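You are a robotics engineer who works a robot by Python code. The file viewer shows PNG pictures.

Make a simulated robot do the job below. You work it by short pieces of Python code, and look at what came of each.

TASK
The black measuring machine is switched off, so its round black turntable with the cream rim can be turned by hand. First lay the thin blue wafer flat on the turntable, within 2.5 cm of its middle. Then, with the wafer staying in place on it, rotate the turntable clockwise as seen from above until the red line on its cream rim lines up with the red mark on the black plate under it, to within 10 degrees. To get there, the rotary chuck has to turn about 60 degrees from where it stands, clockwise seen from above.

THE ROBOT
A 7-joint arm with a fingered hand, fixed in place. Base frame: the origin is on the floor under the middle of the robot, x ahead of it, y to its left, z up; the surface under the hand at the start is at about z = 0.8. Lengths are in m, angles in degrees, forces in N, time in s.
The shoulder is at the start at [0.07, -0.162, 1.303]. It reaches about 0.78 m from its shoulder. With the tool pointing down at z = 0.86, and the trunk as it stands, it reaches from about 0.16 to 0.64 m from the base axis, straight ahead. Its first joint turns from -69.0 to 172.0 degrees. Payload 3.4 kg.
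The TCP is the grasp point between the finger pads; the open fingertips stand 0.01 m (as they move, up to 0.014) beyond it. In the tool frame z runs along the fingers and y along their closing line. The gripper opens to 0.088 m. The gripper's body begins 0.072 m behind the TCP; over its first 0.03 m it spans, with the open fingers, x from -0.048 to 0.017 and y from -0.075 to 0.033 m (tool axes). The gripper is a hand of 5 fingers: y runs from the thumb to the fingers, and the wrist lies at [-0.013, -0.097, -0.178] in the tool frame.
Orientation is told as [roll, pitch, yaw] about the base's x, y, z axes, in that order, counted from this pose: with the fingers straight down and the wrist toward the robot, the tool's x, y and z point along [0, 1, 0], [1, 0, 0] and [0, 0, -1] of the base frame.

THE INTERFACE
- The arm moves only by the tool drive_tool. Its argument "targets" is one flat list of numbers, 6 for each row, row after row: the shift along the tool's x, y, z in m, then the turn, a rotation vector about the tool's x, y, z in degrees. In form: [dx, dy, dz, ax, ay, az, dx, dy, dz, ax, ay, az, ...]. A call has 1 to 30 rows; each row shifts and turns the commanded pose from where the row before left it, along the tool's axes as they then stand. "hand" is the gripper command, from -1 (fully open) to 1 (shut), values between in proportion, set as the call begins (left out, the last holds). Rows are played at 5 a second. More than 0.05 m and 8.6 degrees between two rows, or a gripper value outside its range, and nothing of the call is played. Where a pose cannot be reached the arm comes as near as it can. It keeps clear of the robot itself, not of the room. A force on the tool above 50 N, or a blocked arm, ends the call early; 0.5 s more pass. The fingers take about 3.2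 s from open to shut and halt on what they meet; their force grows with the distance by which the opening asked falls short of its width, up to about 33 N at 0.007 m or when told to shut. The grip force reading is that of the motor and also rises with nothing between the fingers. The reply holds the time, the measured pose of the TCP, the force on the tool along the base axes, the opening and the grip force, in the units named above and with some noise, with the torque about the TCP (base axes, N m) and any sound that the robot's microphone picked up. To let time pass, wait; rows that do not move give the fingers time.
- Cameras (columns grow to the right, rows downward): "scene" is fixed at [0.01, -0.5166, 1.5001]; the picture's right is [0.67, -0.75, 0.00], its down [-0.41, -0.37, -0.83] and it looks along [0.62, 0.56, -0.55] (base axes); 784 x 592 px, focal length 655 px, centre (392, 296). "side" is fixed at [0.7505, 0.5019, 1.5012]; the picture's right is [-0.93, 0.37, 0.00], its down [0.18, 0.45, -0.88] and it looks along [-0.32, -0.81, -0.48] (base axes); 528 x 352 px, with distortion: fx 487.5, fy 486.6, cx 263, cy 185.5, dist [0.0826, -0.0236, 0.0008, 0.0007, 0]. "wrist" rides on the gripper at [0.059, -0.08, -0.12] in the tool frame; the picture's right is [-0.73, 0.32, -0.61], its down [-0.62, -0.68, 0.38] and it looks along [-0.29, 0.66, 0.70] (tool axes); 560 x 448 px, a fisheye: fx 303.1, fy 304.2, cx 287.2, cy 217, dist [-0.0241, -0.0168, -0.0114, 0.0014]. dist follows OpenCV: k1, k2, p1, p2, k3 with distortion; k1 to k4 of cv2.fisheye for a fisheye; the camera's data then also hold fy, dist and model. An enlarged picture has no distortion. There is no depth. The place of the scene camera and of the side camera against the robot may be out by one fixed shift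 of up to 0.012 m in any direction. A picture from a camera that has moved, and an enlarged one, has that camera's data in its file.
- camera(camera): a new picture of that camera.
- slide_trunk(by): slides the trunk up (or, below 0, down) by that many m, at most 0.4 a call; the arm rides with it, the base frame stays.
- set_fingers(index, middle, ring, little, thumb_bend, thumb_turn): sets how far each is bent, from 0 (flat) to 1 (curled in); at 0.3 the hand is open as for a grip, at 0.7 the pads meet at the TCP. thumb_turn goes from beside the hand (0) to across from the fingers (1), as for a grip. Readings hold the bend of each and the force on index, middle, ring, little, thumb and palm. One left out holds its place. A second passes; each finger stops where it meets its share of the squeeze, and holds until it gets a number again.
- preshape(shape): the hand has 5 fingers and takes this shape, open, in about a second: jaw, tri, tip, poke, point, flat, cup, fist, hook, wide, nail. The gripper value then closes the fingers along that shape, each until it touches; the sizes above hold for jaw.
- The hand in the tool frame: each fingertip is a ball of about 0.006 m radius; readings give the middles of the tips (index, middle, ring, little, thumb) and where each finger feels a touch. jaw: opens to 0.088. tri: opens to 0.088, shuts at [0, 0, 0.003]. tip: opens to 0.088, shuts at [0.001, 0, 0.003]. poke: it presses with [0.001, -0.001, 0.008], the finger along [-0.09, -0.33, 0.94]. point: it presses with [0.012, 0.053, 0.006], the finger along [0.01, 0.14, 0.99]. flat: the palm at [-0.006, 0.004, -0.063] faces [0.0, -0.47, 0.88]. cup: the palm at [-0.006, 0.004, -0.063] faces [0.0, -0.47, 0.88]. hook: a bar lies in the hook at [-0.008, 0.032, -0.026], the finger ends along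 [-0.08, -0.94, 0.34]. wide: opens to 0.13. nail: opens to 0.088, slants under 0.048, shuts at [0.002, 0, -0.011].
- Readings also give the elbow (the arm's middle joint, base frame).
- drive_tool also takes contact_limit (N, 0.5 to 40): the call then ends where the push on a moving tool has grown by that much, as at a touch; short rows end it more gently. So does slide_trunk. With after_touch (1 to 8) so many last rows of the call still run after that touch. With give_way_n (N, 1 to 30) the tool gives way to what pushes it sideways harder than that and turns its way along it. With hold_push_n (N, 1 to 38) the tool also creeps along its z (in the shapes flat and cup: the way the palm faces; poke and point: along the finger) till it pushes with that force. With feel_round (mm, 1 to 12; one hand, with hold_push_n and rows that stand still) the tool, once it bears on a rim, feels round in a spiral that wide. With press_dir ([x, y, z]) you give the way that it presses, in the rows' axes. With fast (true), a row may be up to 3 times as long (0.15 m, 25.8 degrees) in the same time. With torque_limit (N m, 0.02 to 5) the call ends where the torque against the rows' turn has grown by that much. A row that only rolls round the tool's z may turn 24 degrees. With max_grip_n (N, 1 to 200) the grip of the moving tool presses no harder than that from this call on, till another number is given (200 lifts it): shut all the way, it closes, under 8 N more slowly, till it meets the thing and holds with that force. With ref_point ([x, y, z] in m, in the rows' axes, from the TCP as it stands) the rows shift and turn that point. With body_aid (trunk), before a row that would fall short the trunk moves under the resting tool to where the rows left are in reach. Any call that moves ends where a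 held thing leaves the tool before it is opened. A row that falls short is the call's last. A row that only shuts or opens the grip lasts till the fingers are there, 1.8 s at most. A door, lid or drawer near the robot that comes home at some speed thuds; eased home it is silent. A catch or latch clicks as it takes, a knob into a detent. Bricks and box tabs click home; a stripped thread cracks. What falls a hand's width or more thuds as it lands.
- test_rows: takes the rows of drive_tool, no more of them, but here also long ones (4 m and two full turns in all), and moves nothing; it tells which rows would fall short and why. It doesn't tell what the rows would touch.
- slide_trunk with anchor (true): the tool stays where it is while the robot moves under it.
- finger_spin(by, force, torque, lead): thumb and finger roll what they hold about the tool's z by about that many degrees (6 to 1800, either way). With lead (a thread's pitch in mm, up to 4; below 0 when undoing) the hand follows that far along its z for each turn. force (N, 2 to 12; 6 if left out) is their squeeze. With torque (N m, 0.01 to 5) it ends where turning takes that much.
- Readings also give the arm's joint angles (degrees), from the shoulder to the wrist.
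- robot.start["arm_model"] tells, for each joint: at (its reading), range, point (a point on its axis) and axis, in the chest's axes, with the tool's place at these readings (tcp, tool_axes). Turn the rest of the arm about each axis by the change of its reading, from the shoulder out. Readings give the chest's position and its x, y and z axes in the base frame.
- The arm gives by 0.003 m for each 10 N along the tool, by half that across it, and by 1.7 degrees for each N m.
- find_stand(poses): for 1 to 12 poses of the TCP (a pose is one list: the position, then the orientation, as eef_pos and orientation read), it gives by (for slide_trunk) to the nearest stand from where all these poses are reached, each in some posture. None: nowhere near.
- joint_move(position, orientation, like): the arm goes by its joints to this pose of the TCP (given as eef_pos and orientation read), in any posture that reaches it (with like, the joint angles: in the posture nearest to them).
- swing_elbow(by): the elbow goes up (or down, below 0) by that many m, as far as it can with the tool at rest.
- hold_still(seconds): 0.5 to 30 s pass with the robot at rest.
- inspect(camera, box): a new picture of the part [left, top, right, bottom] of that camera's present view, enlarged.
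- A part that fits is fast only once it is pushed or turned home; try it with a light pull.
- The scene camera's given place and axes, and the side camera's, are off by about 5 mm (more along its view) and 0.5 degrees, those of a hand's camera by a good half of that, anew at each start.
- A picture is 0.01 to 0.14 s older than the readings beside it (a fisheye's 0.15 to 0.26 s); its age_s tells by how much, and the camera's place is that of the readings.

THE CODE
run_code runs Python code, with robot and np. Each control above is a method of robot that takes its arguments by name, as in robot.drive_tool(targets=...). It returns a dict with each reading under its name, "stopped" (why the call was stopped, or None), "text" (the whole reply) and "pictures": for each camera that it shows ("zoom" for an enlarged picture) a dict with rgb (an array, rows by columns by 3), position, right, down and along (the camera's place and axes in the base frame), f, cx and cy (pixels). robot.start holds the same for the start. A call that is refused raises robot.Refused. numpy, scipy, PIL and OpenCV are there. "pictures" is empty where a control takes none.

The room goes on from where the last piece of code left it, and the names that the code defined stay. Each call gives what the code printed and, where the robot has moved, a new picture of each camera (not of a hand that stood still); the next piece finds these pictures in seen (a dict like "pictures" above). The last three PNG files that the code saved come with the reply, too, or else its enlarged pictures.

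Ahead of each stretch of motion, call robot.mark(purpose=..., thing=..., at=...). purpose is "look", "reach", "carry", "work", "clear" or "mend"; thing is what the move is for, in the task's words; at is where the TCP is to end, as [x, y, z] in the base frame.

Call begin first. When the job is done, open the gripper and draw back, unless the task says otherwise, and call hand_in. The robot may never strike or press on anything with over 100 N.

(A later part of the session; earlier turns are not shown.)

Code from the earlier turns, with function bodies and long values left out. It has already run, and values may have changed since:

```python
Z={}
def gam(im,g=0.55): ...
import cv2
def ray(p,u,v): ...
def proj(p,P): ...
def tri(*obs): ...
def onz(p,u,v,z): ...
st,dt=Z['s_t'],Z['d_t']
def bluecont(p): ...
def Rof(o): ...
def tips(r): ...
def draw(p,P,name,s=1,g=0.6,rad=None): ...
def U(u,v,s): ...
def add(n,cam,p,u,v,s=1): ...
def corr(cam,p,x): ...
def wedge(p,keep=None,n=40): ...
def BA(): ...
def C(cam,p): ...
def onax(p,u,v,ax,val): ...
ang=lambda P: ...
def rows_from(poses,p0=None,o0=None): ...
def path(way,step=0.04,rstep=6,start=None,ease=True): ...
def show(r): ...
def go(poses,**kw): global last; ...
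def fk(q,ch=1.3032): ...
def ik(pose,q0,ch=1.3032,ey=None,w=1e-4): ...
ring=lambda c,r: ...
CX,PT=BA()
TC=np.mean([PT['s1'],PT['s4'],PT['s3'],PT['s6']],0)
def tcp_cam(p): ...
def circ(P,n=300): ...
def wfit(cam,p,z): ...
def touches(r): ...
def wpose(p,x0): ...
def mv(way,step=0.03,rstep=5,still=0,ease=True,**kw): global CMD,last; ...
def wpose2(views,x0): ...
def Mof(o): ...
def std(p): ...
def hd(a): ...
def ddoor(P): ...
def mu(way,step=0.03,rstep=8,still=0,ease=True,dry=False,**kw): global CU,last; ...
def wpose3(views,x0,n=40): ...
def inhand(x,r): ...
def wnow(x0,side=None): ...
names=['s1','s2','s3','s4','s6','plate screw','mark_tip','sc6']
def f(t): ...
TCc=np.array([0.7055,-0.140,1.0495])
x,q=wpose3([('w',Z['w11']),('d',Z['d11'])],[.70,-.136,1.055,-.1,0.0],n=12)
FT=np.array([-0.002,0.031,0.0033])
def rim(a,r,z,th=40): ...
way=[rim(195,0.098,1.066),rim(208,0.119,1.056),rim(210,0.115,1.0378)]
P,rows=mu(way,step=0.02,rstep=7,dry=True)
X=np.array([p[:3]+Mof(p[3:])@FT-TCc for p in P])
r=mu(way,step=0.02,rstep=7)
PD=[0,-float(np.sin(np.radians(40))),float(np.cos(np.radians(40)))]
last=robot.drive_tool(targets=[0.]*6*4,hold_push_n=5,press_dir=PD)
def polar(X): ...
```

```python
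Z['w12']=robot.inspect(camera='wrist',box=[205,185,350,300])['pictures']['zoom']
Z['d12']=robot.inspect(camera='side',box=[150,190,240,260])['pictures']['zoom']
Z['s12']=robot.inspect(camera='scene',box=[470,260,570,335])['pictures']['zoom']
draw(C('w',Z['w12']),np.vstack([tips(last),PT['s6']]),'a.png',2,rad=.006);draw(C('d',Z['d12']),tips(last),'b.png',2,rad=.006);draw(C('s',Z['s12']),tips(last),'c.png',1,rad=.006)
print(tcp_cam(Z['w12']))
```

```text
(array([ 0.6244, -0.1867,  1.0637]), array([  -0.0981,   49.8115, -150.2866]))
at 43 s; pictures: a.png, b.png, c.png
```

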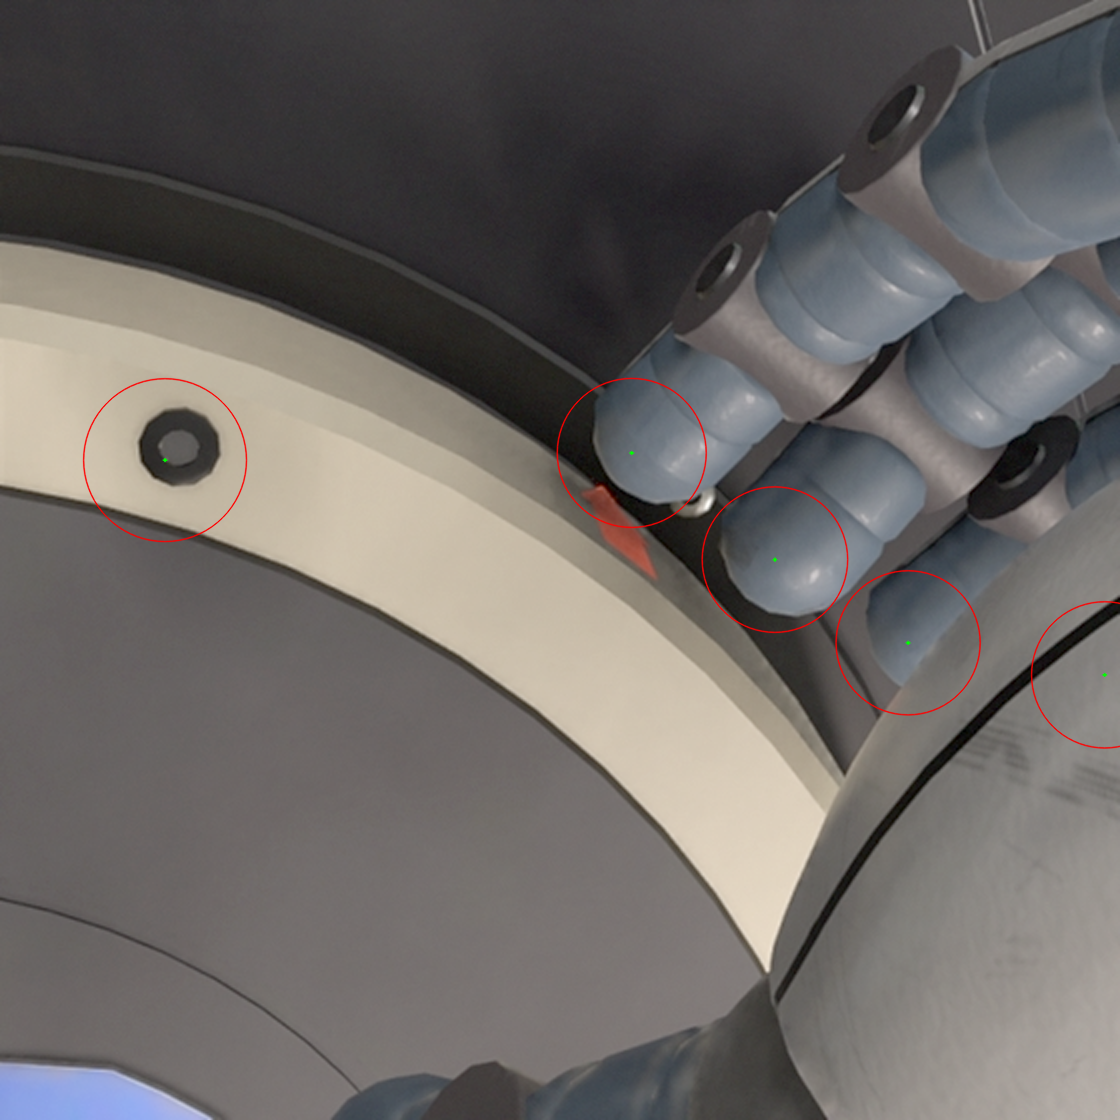

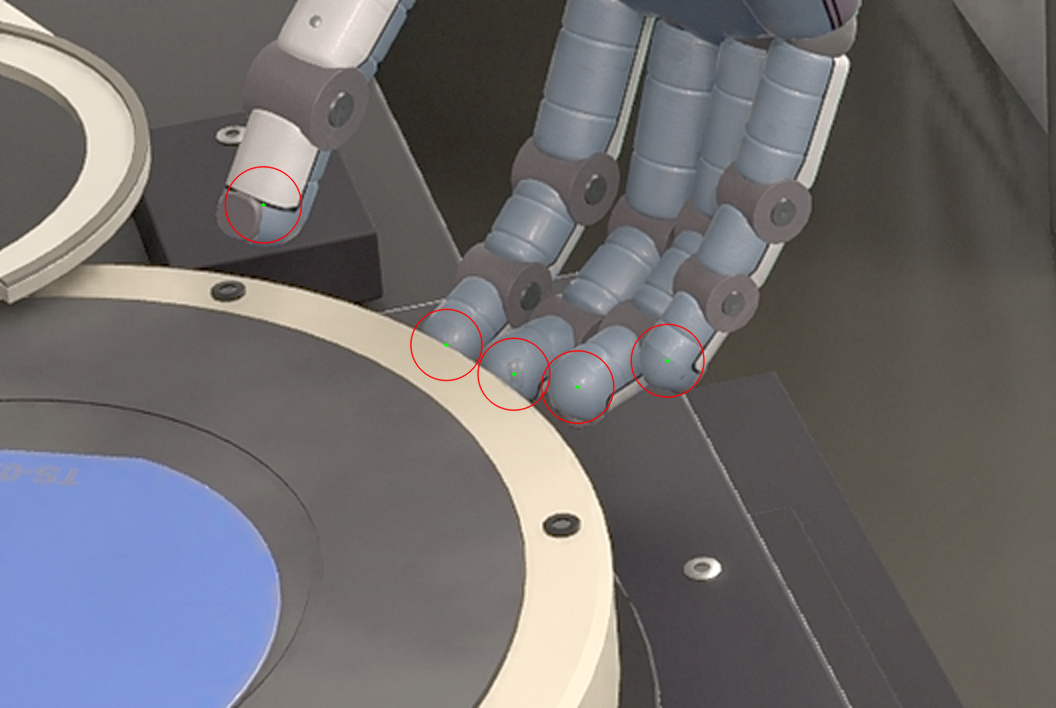

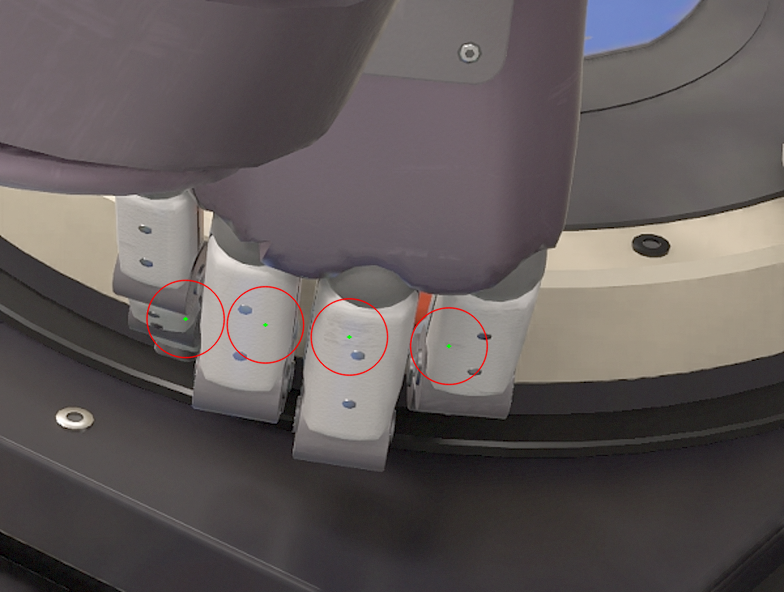

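```python
robot.mark(purpose='work',thing='turntable',at=[float(a) for a in rim(149,0.107,1.0378)[:3]])
last=robot.drive_tool(targets=[0.]*6*4,hold_push_n=5,press_dir=PD);print(last['text']);print(polar(tips(last)))
if sum(last['finger forces'][:3])>2 and not last['stopped']:
    n=18;i=np.arange(n);v=np.minimum(1,np.minimum(i+1,n-i)/4.);A=210-61*np.cumsum(v)/v.sum()
    s=std(np.array(rim(210,0.107,1.0378)))
    rows=rows_from([std(np.array(rim(a,0.107,1.0378))) for a in A],s[:3],s[3:])
    last=robot.drive_tool(targets=rows,hold_push_n=5,press_dir=PD);print(last['text']);print(polar(tips(last)))
```

```text
t: 44.0
eef_pos: [0.6306, -0.183, 1.0643]
orientation: [-0.1, 49.6, -150.3]
ft_force: [-2.9, -1.5, 1.4]
mean force: [-1.1, -0.85, 0.51]
wrist_torque: [-0.07, 0.11, 0.02]
opening: 0.0504
grasp_force: 0.0
shape: wide
bend: [0.46, 0.46, 0.47, 0.48, 0.48, 1.0]
finger forces: [1.2, 2.3, 0.0, 0.1, 0.0, 0.0]
fingertips: [[0.0057, 0.0323, 0.0031], [-0.0088, 0.0332, 0.0039], [-0.0229, 0.031, 0.0003], [-0.0351, 0.0327, -0.0102], [0.0003, -0.0322, 0.0022]]
touch: [[0.0042, 0.0282, 0.007], [-0.0059, 0.0325, 0.0103], -, -, -]
joint angles: [64.2, 31.2, -77.4, 58.9, -107.6, 65.3, -3.0]
elbow: [0.3222, -0.3011, 1.3175]
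joints allow a turn about the tool's z of: [60.0, -70.0]
trunk travel left (down, up): [-0.919, 0.021]
chest position: [0.0004, -0.0032, 1.4334]
chest axes: [[1.0, -0.0002, -0.0003], [0.0002, 1.0, 0.0019], [0.0003, -0.0019, 1.0]]
[[  0.1039 212.8367  -0.0103]
 [  0.1041 204.8447  -0.0115]
 [  0.1076 197.4041  -0.0075]
 [  0.1195 192.6219  -0.0019]
 [  0.0627 209.9637   0.0394]]
t: 48.1
eef_pos: [0.6347, -0.0895, 1.0649]
orientation: [0.2, 49.7, 149.1]
ft_force: [-3.1, 2.0, 0.9]
wrist_torque: [0.07, 0.1, -0.02]
opening: 0.0494
grasp_force: 0.0
shape: wide
bend: [0.47, 0.48, 0.47, 0.48, 0.48, 1.0]
finger forces: [1.9, 1.8, 0.0, 0.1, 0.0, 0.0]
fingertips: [[0.0063, 0.0311, 0.0036], [-0.0092, 0.0296, 0.003], [-0.0229, 0.031, 0.0003], [-0.0351, 0.0327, -0.0102], [0.0003, -0.0322, 0.0022]]
touch: [[0.0049, 0.028, 0.0072], [-0.0067, 0.0302, 0.0102], -, -, -]
joint angles: [66.2, 5.9, -76.8, 41.7, -125.6, 74.5, 69.0]
elbow: [0.3562, -0.1658, 1.3162]
joints allow a turn about the tool's z of: [80.0, -20.0]
trunk travel left (down, up): [-0.919, 0.021]
chest position: [0.0012, -0.0007, 1.4356]
chest axes: [[1.0, 0.0, -0.0004], [0.0, 1.0, 0.0004], [0.0004, -0.0004, 1.0]]
[[  0.1037 148.1109  -0.0091]
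 [  0.1046 139.5846  -0.0076]
 [  0.1105 132.8111  -0.007 ]
 [  0.123  128.5222  -0.0015]
 [  0.0643 142.137    0.04  ]]
at 48 s; pictures: scene, wrist, side
```

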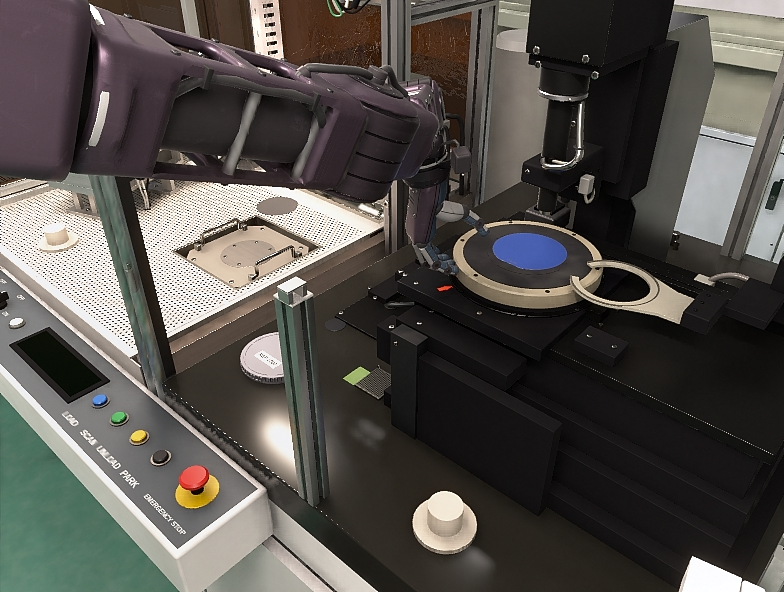

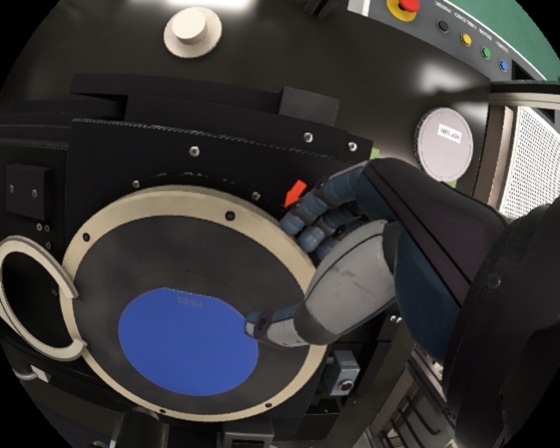

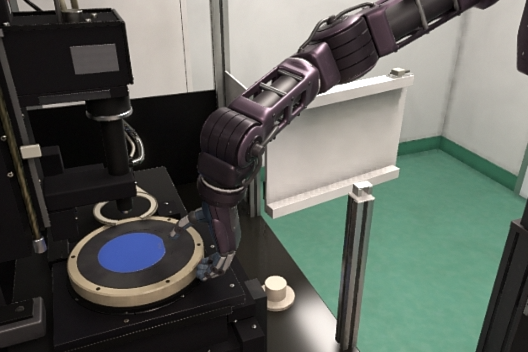

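```python
Z['s13']=robot.inspect(camera='scene',box=[420,185,640,345])['pictures']['zoom']
Z['d13']=robot.inspect(camera='side',box=[160,235,250,300])['pictures']['zoom']
def topview(cam,p,z,res=0.0003,half=.135):
    g=np.arange(-half,half,res);Y,X=np.meshgrid(-g,-g)
    P=np.c_[X.ravel()+TC[0],Y.ravel()+TC[1],np.full(X.size,z)];q=C(cam,p);d=P-q['position']
    u=(q['f']*(d@q['right'])/(d@q['along'])+q['cx']).reshape(X.shape).astype(np.float32);v=(q['f']*(d@q['down'])/(d@q['along'])+q['cy']).reshape(X.shape).astype(np.float32)
    return cv2.remap(p['rgb'],u,v,cv2.INTER_LINEAR)
def screws(cam,p):
    from scipy.ndimage import map_coordinates,label
    a=np.arange(0,360,.1);uv=proj(C(cam,p),TC+0.093*np.array([hd(x) for x in a]))
    b=map_coordinates(p['rgb'].mean(2),[uv[:,1],uv[:,0]],order=1);L,n=label(b<120)
    return [round(float(a[L==k].mean()),1) for k in range(1,n+1) if 20<(L==k).sum()<55]
print('before',screws('s',Z['s_t']),'now',screws('s',Z['s13']))
c=wfit('s',Z['s13'],TC[2]+.001);print(c,np.linalg.norm(c[0][:2]-TC[:2]))
draw(Z['s13'],None,'a.png',1.5);draw(Z['d13'],None,'b.png',2)
```

```text
before [51.9, 111.6, 171.8, 231.8, 300.3, 352.1] now [47.5, 107.2, 167.4, 227.4, 287.7, 300.3, 347.8]
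(array([ 0.7131, -0.1386,  0.0495]), np.float64(0.79)) 0.00878454388287377
at 48 s; pictures: a.png, b.png
```

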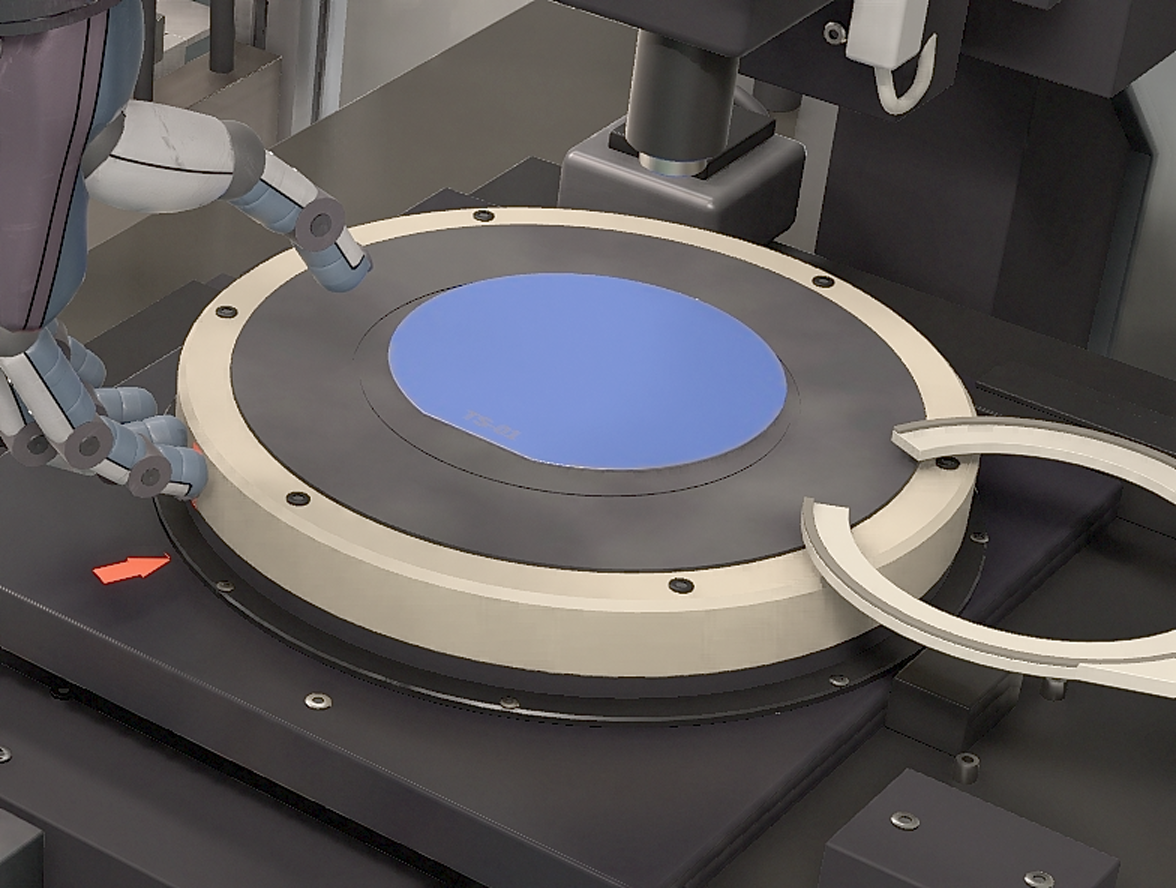

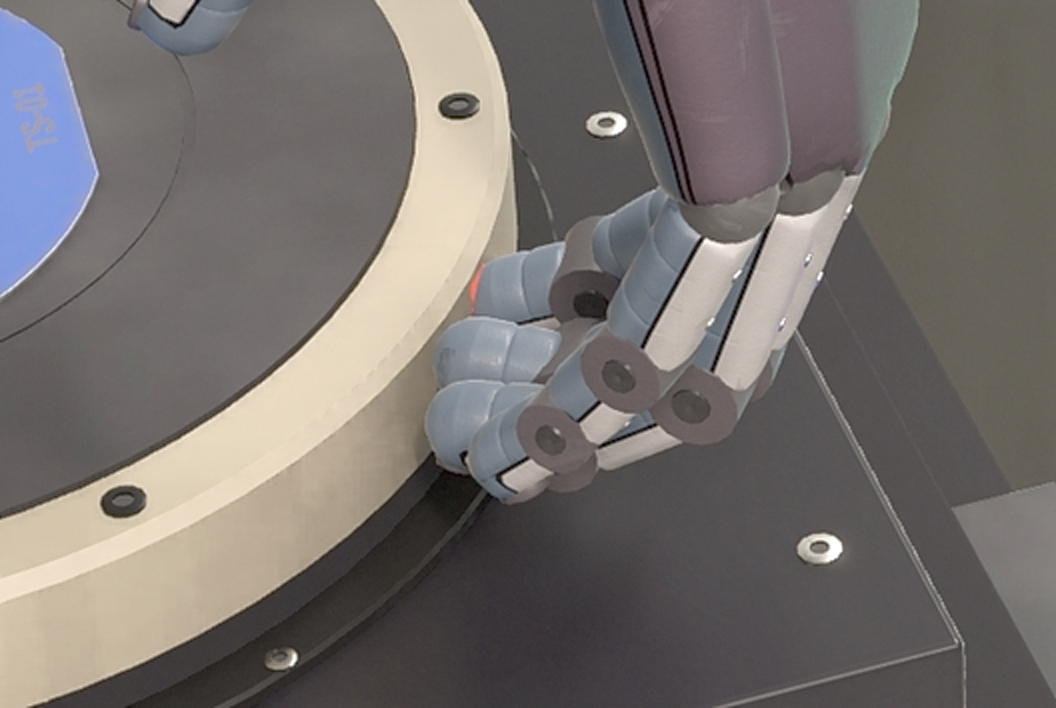

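```python
CU=np.r_[last['eef_pos'],-31,40,180]
p1=CU[:3]+0.016*hd(149)+[0,0,0.003]
way=[[*p1,-31,40,180],[0.585,-0.085,1.11,-22,35,180],[0.545,-0.11,1.17,-8,27,180]]
P,rows=mu(way,step=0.024,rstep=6,dry=True);print(P)
t=robot.test_rows(targets=rows)['text'];print(t)
assert t.startswith('every')
robot.mark(purpose='clear',thing='turntable',at=[0.545,-0.11,1.17])
r=mu(way,step=0.024,rstep=6,hand=-1)
```

```text
[[  0.6291  -0.0852   1.0656 -31.      40.     180.    ]
 [  0.6167  -0.0813   1.07   -30.8156  39.8982 180.    ]
 [  0.6019  -0.0824   1.0853 -27.7236  38.188  180.    ]
 [  0.59    -0.0841   1.1029 -23.6121  35.9028 180.    ]
 [  0.5775  -0.087    1.12   -19.7463  33.7287 180.    ]
 [  0.5657  -0.0928   1.1369 -15.8931  31.539  180.    ]
 [  0.5548  -0.1007   1.1535 -11.9836  29.299  180.    ]
 [  0.5482  -0.1068   1.1645  -9.3382  27.774  180.    ]
 [  0.545   -0.11     1.17    -8.      27.     180.    ]]
every row is in reach
fingertips at the last pose, as now bent (base frame): [[0.535, -0.116, 1.14], [0.537, -0.101, 1.141], [0.536, -0.087, 1.142], [0.528, -0.073, 1.145], [0.563, -0.114, 1.197]]
t: 50.4
eef_pos: [0.546, -0.1114, 1.169]
orientation: [-0.3, 62.8, 171.7]
ft_force: [-0.6, -0.1, 0.6]
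wrist_torque: [0.04, 0.01, 0.03]
opening: 0.1302
grasp_force: 0.0
shape: wide
bend: [0.13, 0.15, 0.12, 0.0, 0.0, 1.0]
finger forces: [0.0, 0.0, 0.0, 0.0, 0.1, 0.0]
fingertips: [[0.0045, 0.0701, -0.0125], [-0.0101, 0.0717, -0.0124], [-0.0232, 0.0725, -0.0141], [-0.0385, 0.0656, -0.033], [0.0, -0.0711, -0.0127]]
joint angles: [90.3, 33.8, -110.0, 107.6, -123.4, 69.7, 92.1]
elbow: [0.3428, -0.3118, 1.4238]
joints allow a turn about the tool's z of: [80.0, -60.0]
trunk travel left (down, up): [-0.92, 0.02]
chest position: [0.0015, -0.0024, 1.4336]
chest axes: [[1.0, 0.0, -0.0009], [0.0, 1.0, 0.0015], [0.0009, -0.0015, 1.0]]
at 50 s; pictures: scene, wrist, side
```

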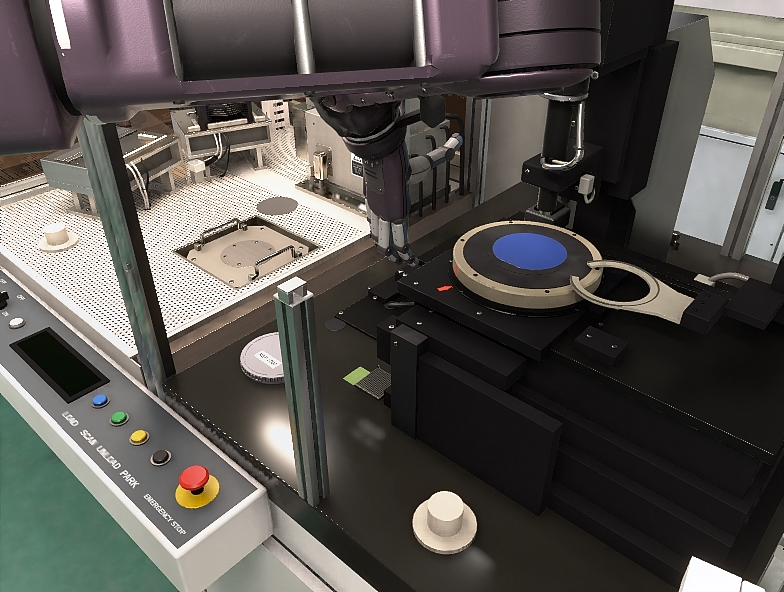

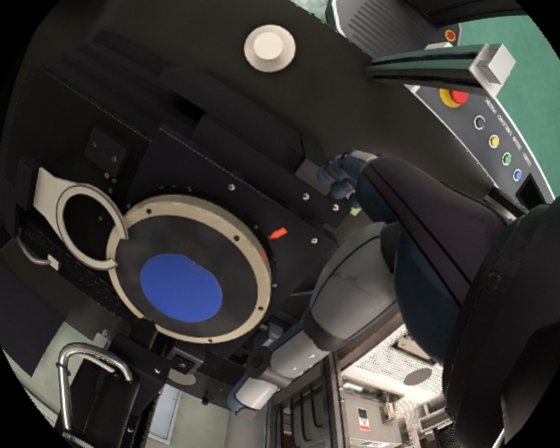

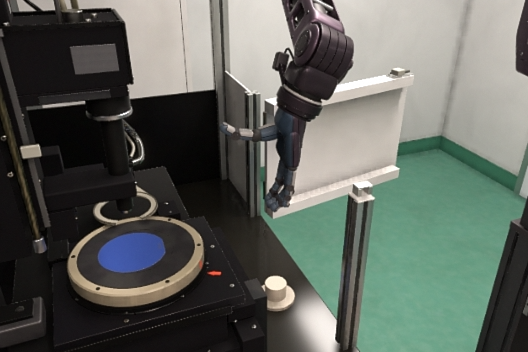

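```python
Z['s14']=robot.inspect(camera='scene',box=[420,185,640,345])['pictures']['zoom']
Z['d14']=robot.inspect(camera='side',box=[40,165,250,325])['pictures']['zoom']
Z['w14']=robot.inspect(camera='wrist',box=[100,180,310,355])['pictures']['zoom']
print('scene',screws('s',Z['s_t']),screws('s',Z['s14']));print('side',screws('d',Z['d_t']),screws('d',Z['d14']))
print('mark',ang(PT['mark_tip']),ang(PT['mark_tail']),'line at start',ang(onz(C('s',st),373,408,TC[2]-.003)))
for cam,k in(('s','s14'),('d','d14')):
    c=wfit(cam,Z[k],TC[2]+.001);print(c,np.linalg.norm(c[0][:2]-TC[:2]))
c0=wfit('d',Z['d11'],TC[2]+.001)[0];print('wafer before/after turn',polar([*c0[:2],0]),polar([*c[0][:2],0]))
draw(Z['s14'],None,'a.png',1);draw(Z['d14'],None,'b.png',2);draw(Z['w14'],None,'c.png',1.5)
```

```text
scene [51.9, 111.6, 171.8, 231.8, 300.3, 352.1] [47.2, 106.9, 167.2, 227.0, 287.5, 300.2, 347.4]
side [51.9, 112.0, 172.1, 232.1, 249.2, 352.1] [47.1, 107.3, 167.3, 227.3, 249.0, 255.1, 347.4]
mark 149.40521878258747 150.69026548521617 line at start 210.54185123758762
(array([ 0.7131, -0.1387,  0.0495]), np.float64(0.82)) 0.008770678256465417
(array([ 0.7123, -0.1404,  0.0494]), np.float64(0.75)) 0.00764302715530067
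wafer before/after turn [[ 0.0068 73.3892 -1.048 ]] [[ 0.0076  2.7745 -1.048 ]]
at 50 s; pictures: a.png, b.png, c.png
```

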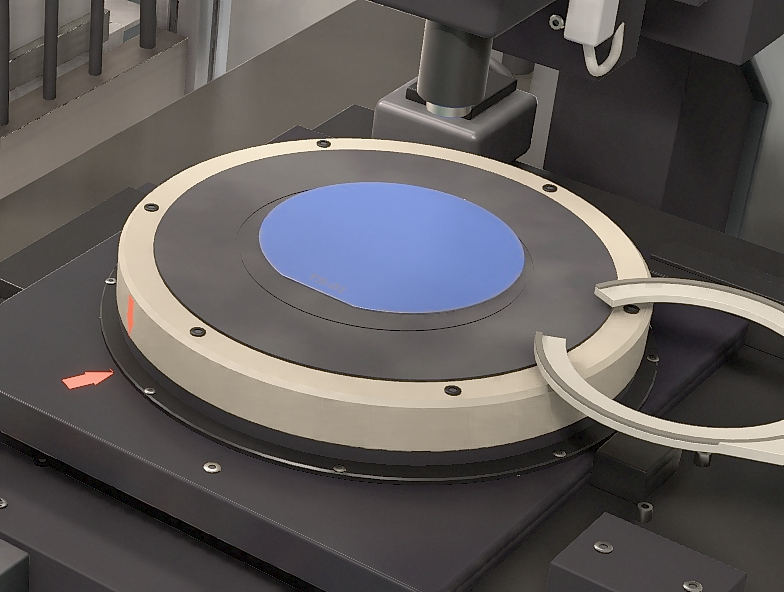

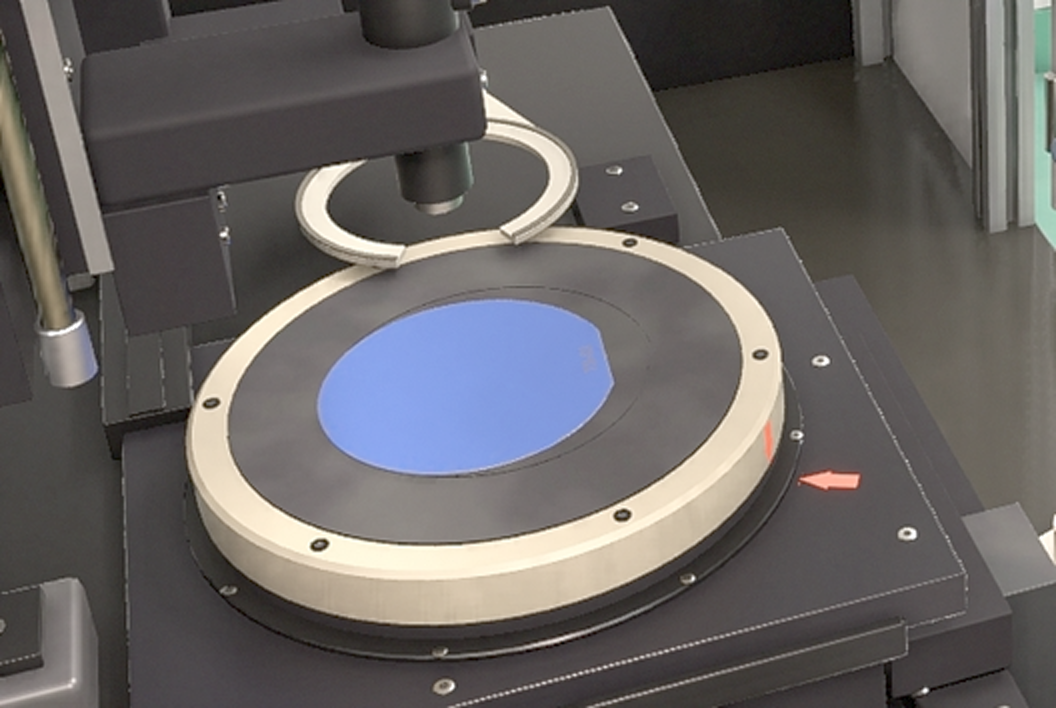

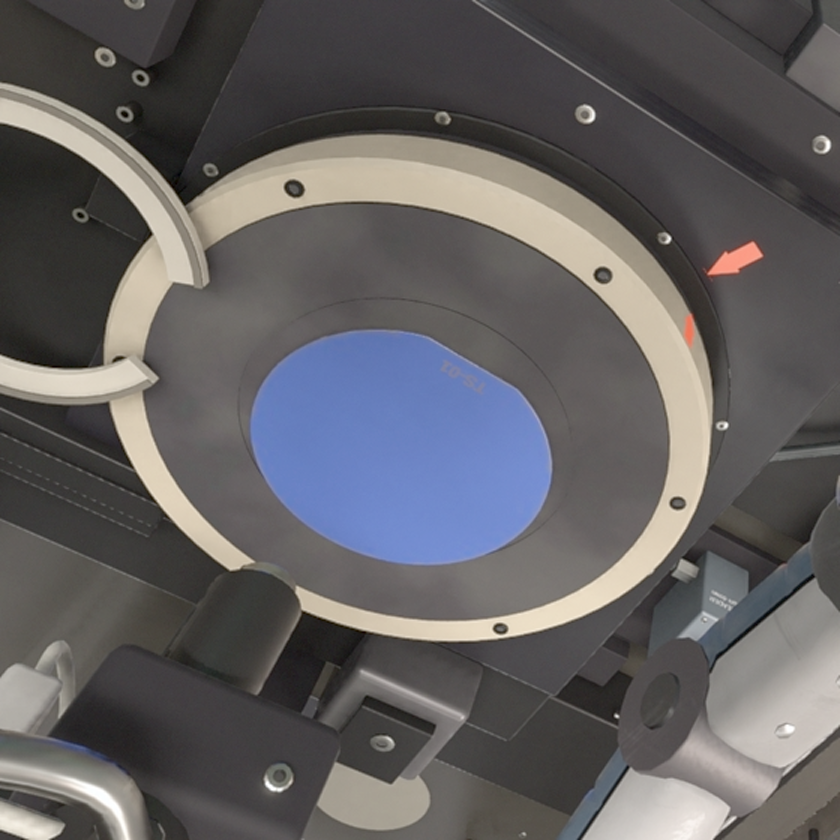

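Request:
hand_in()

```text
Handed in.
```

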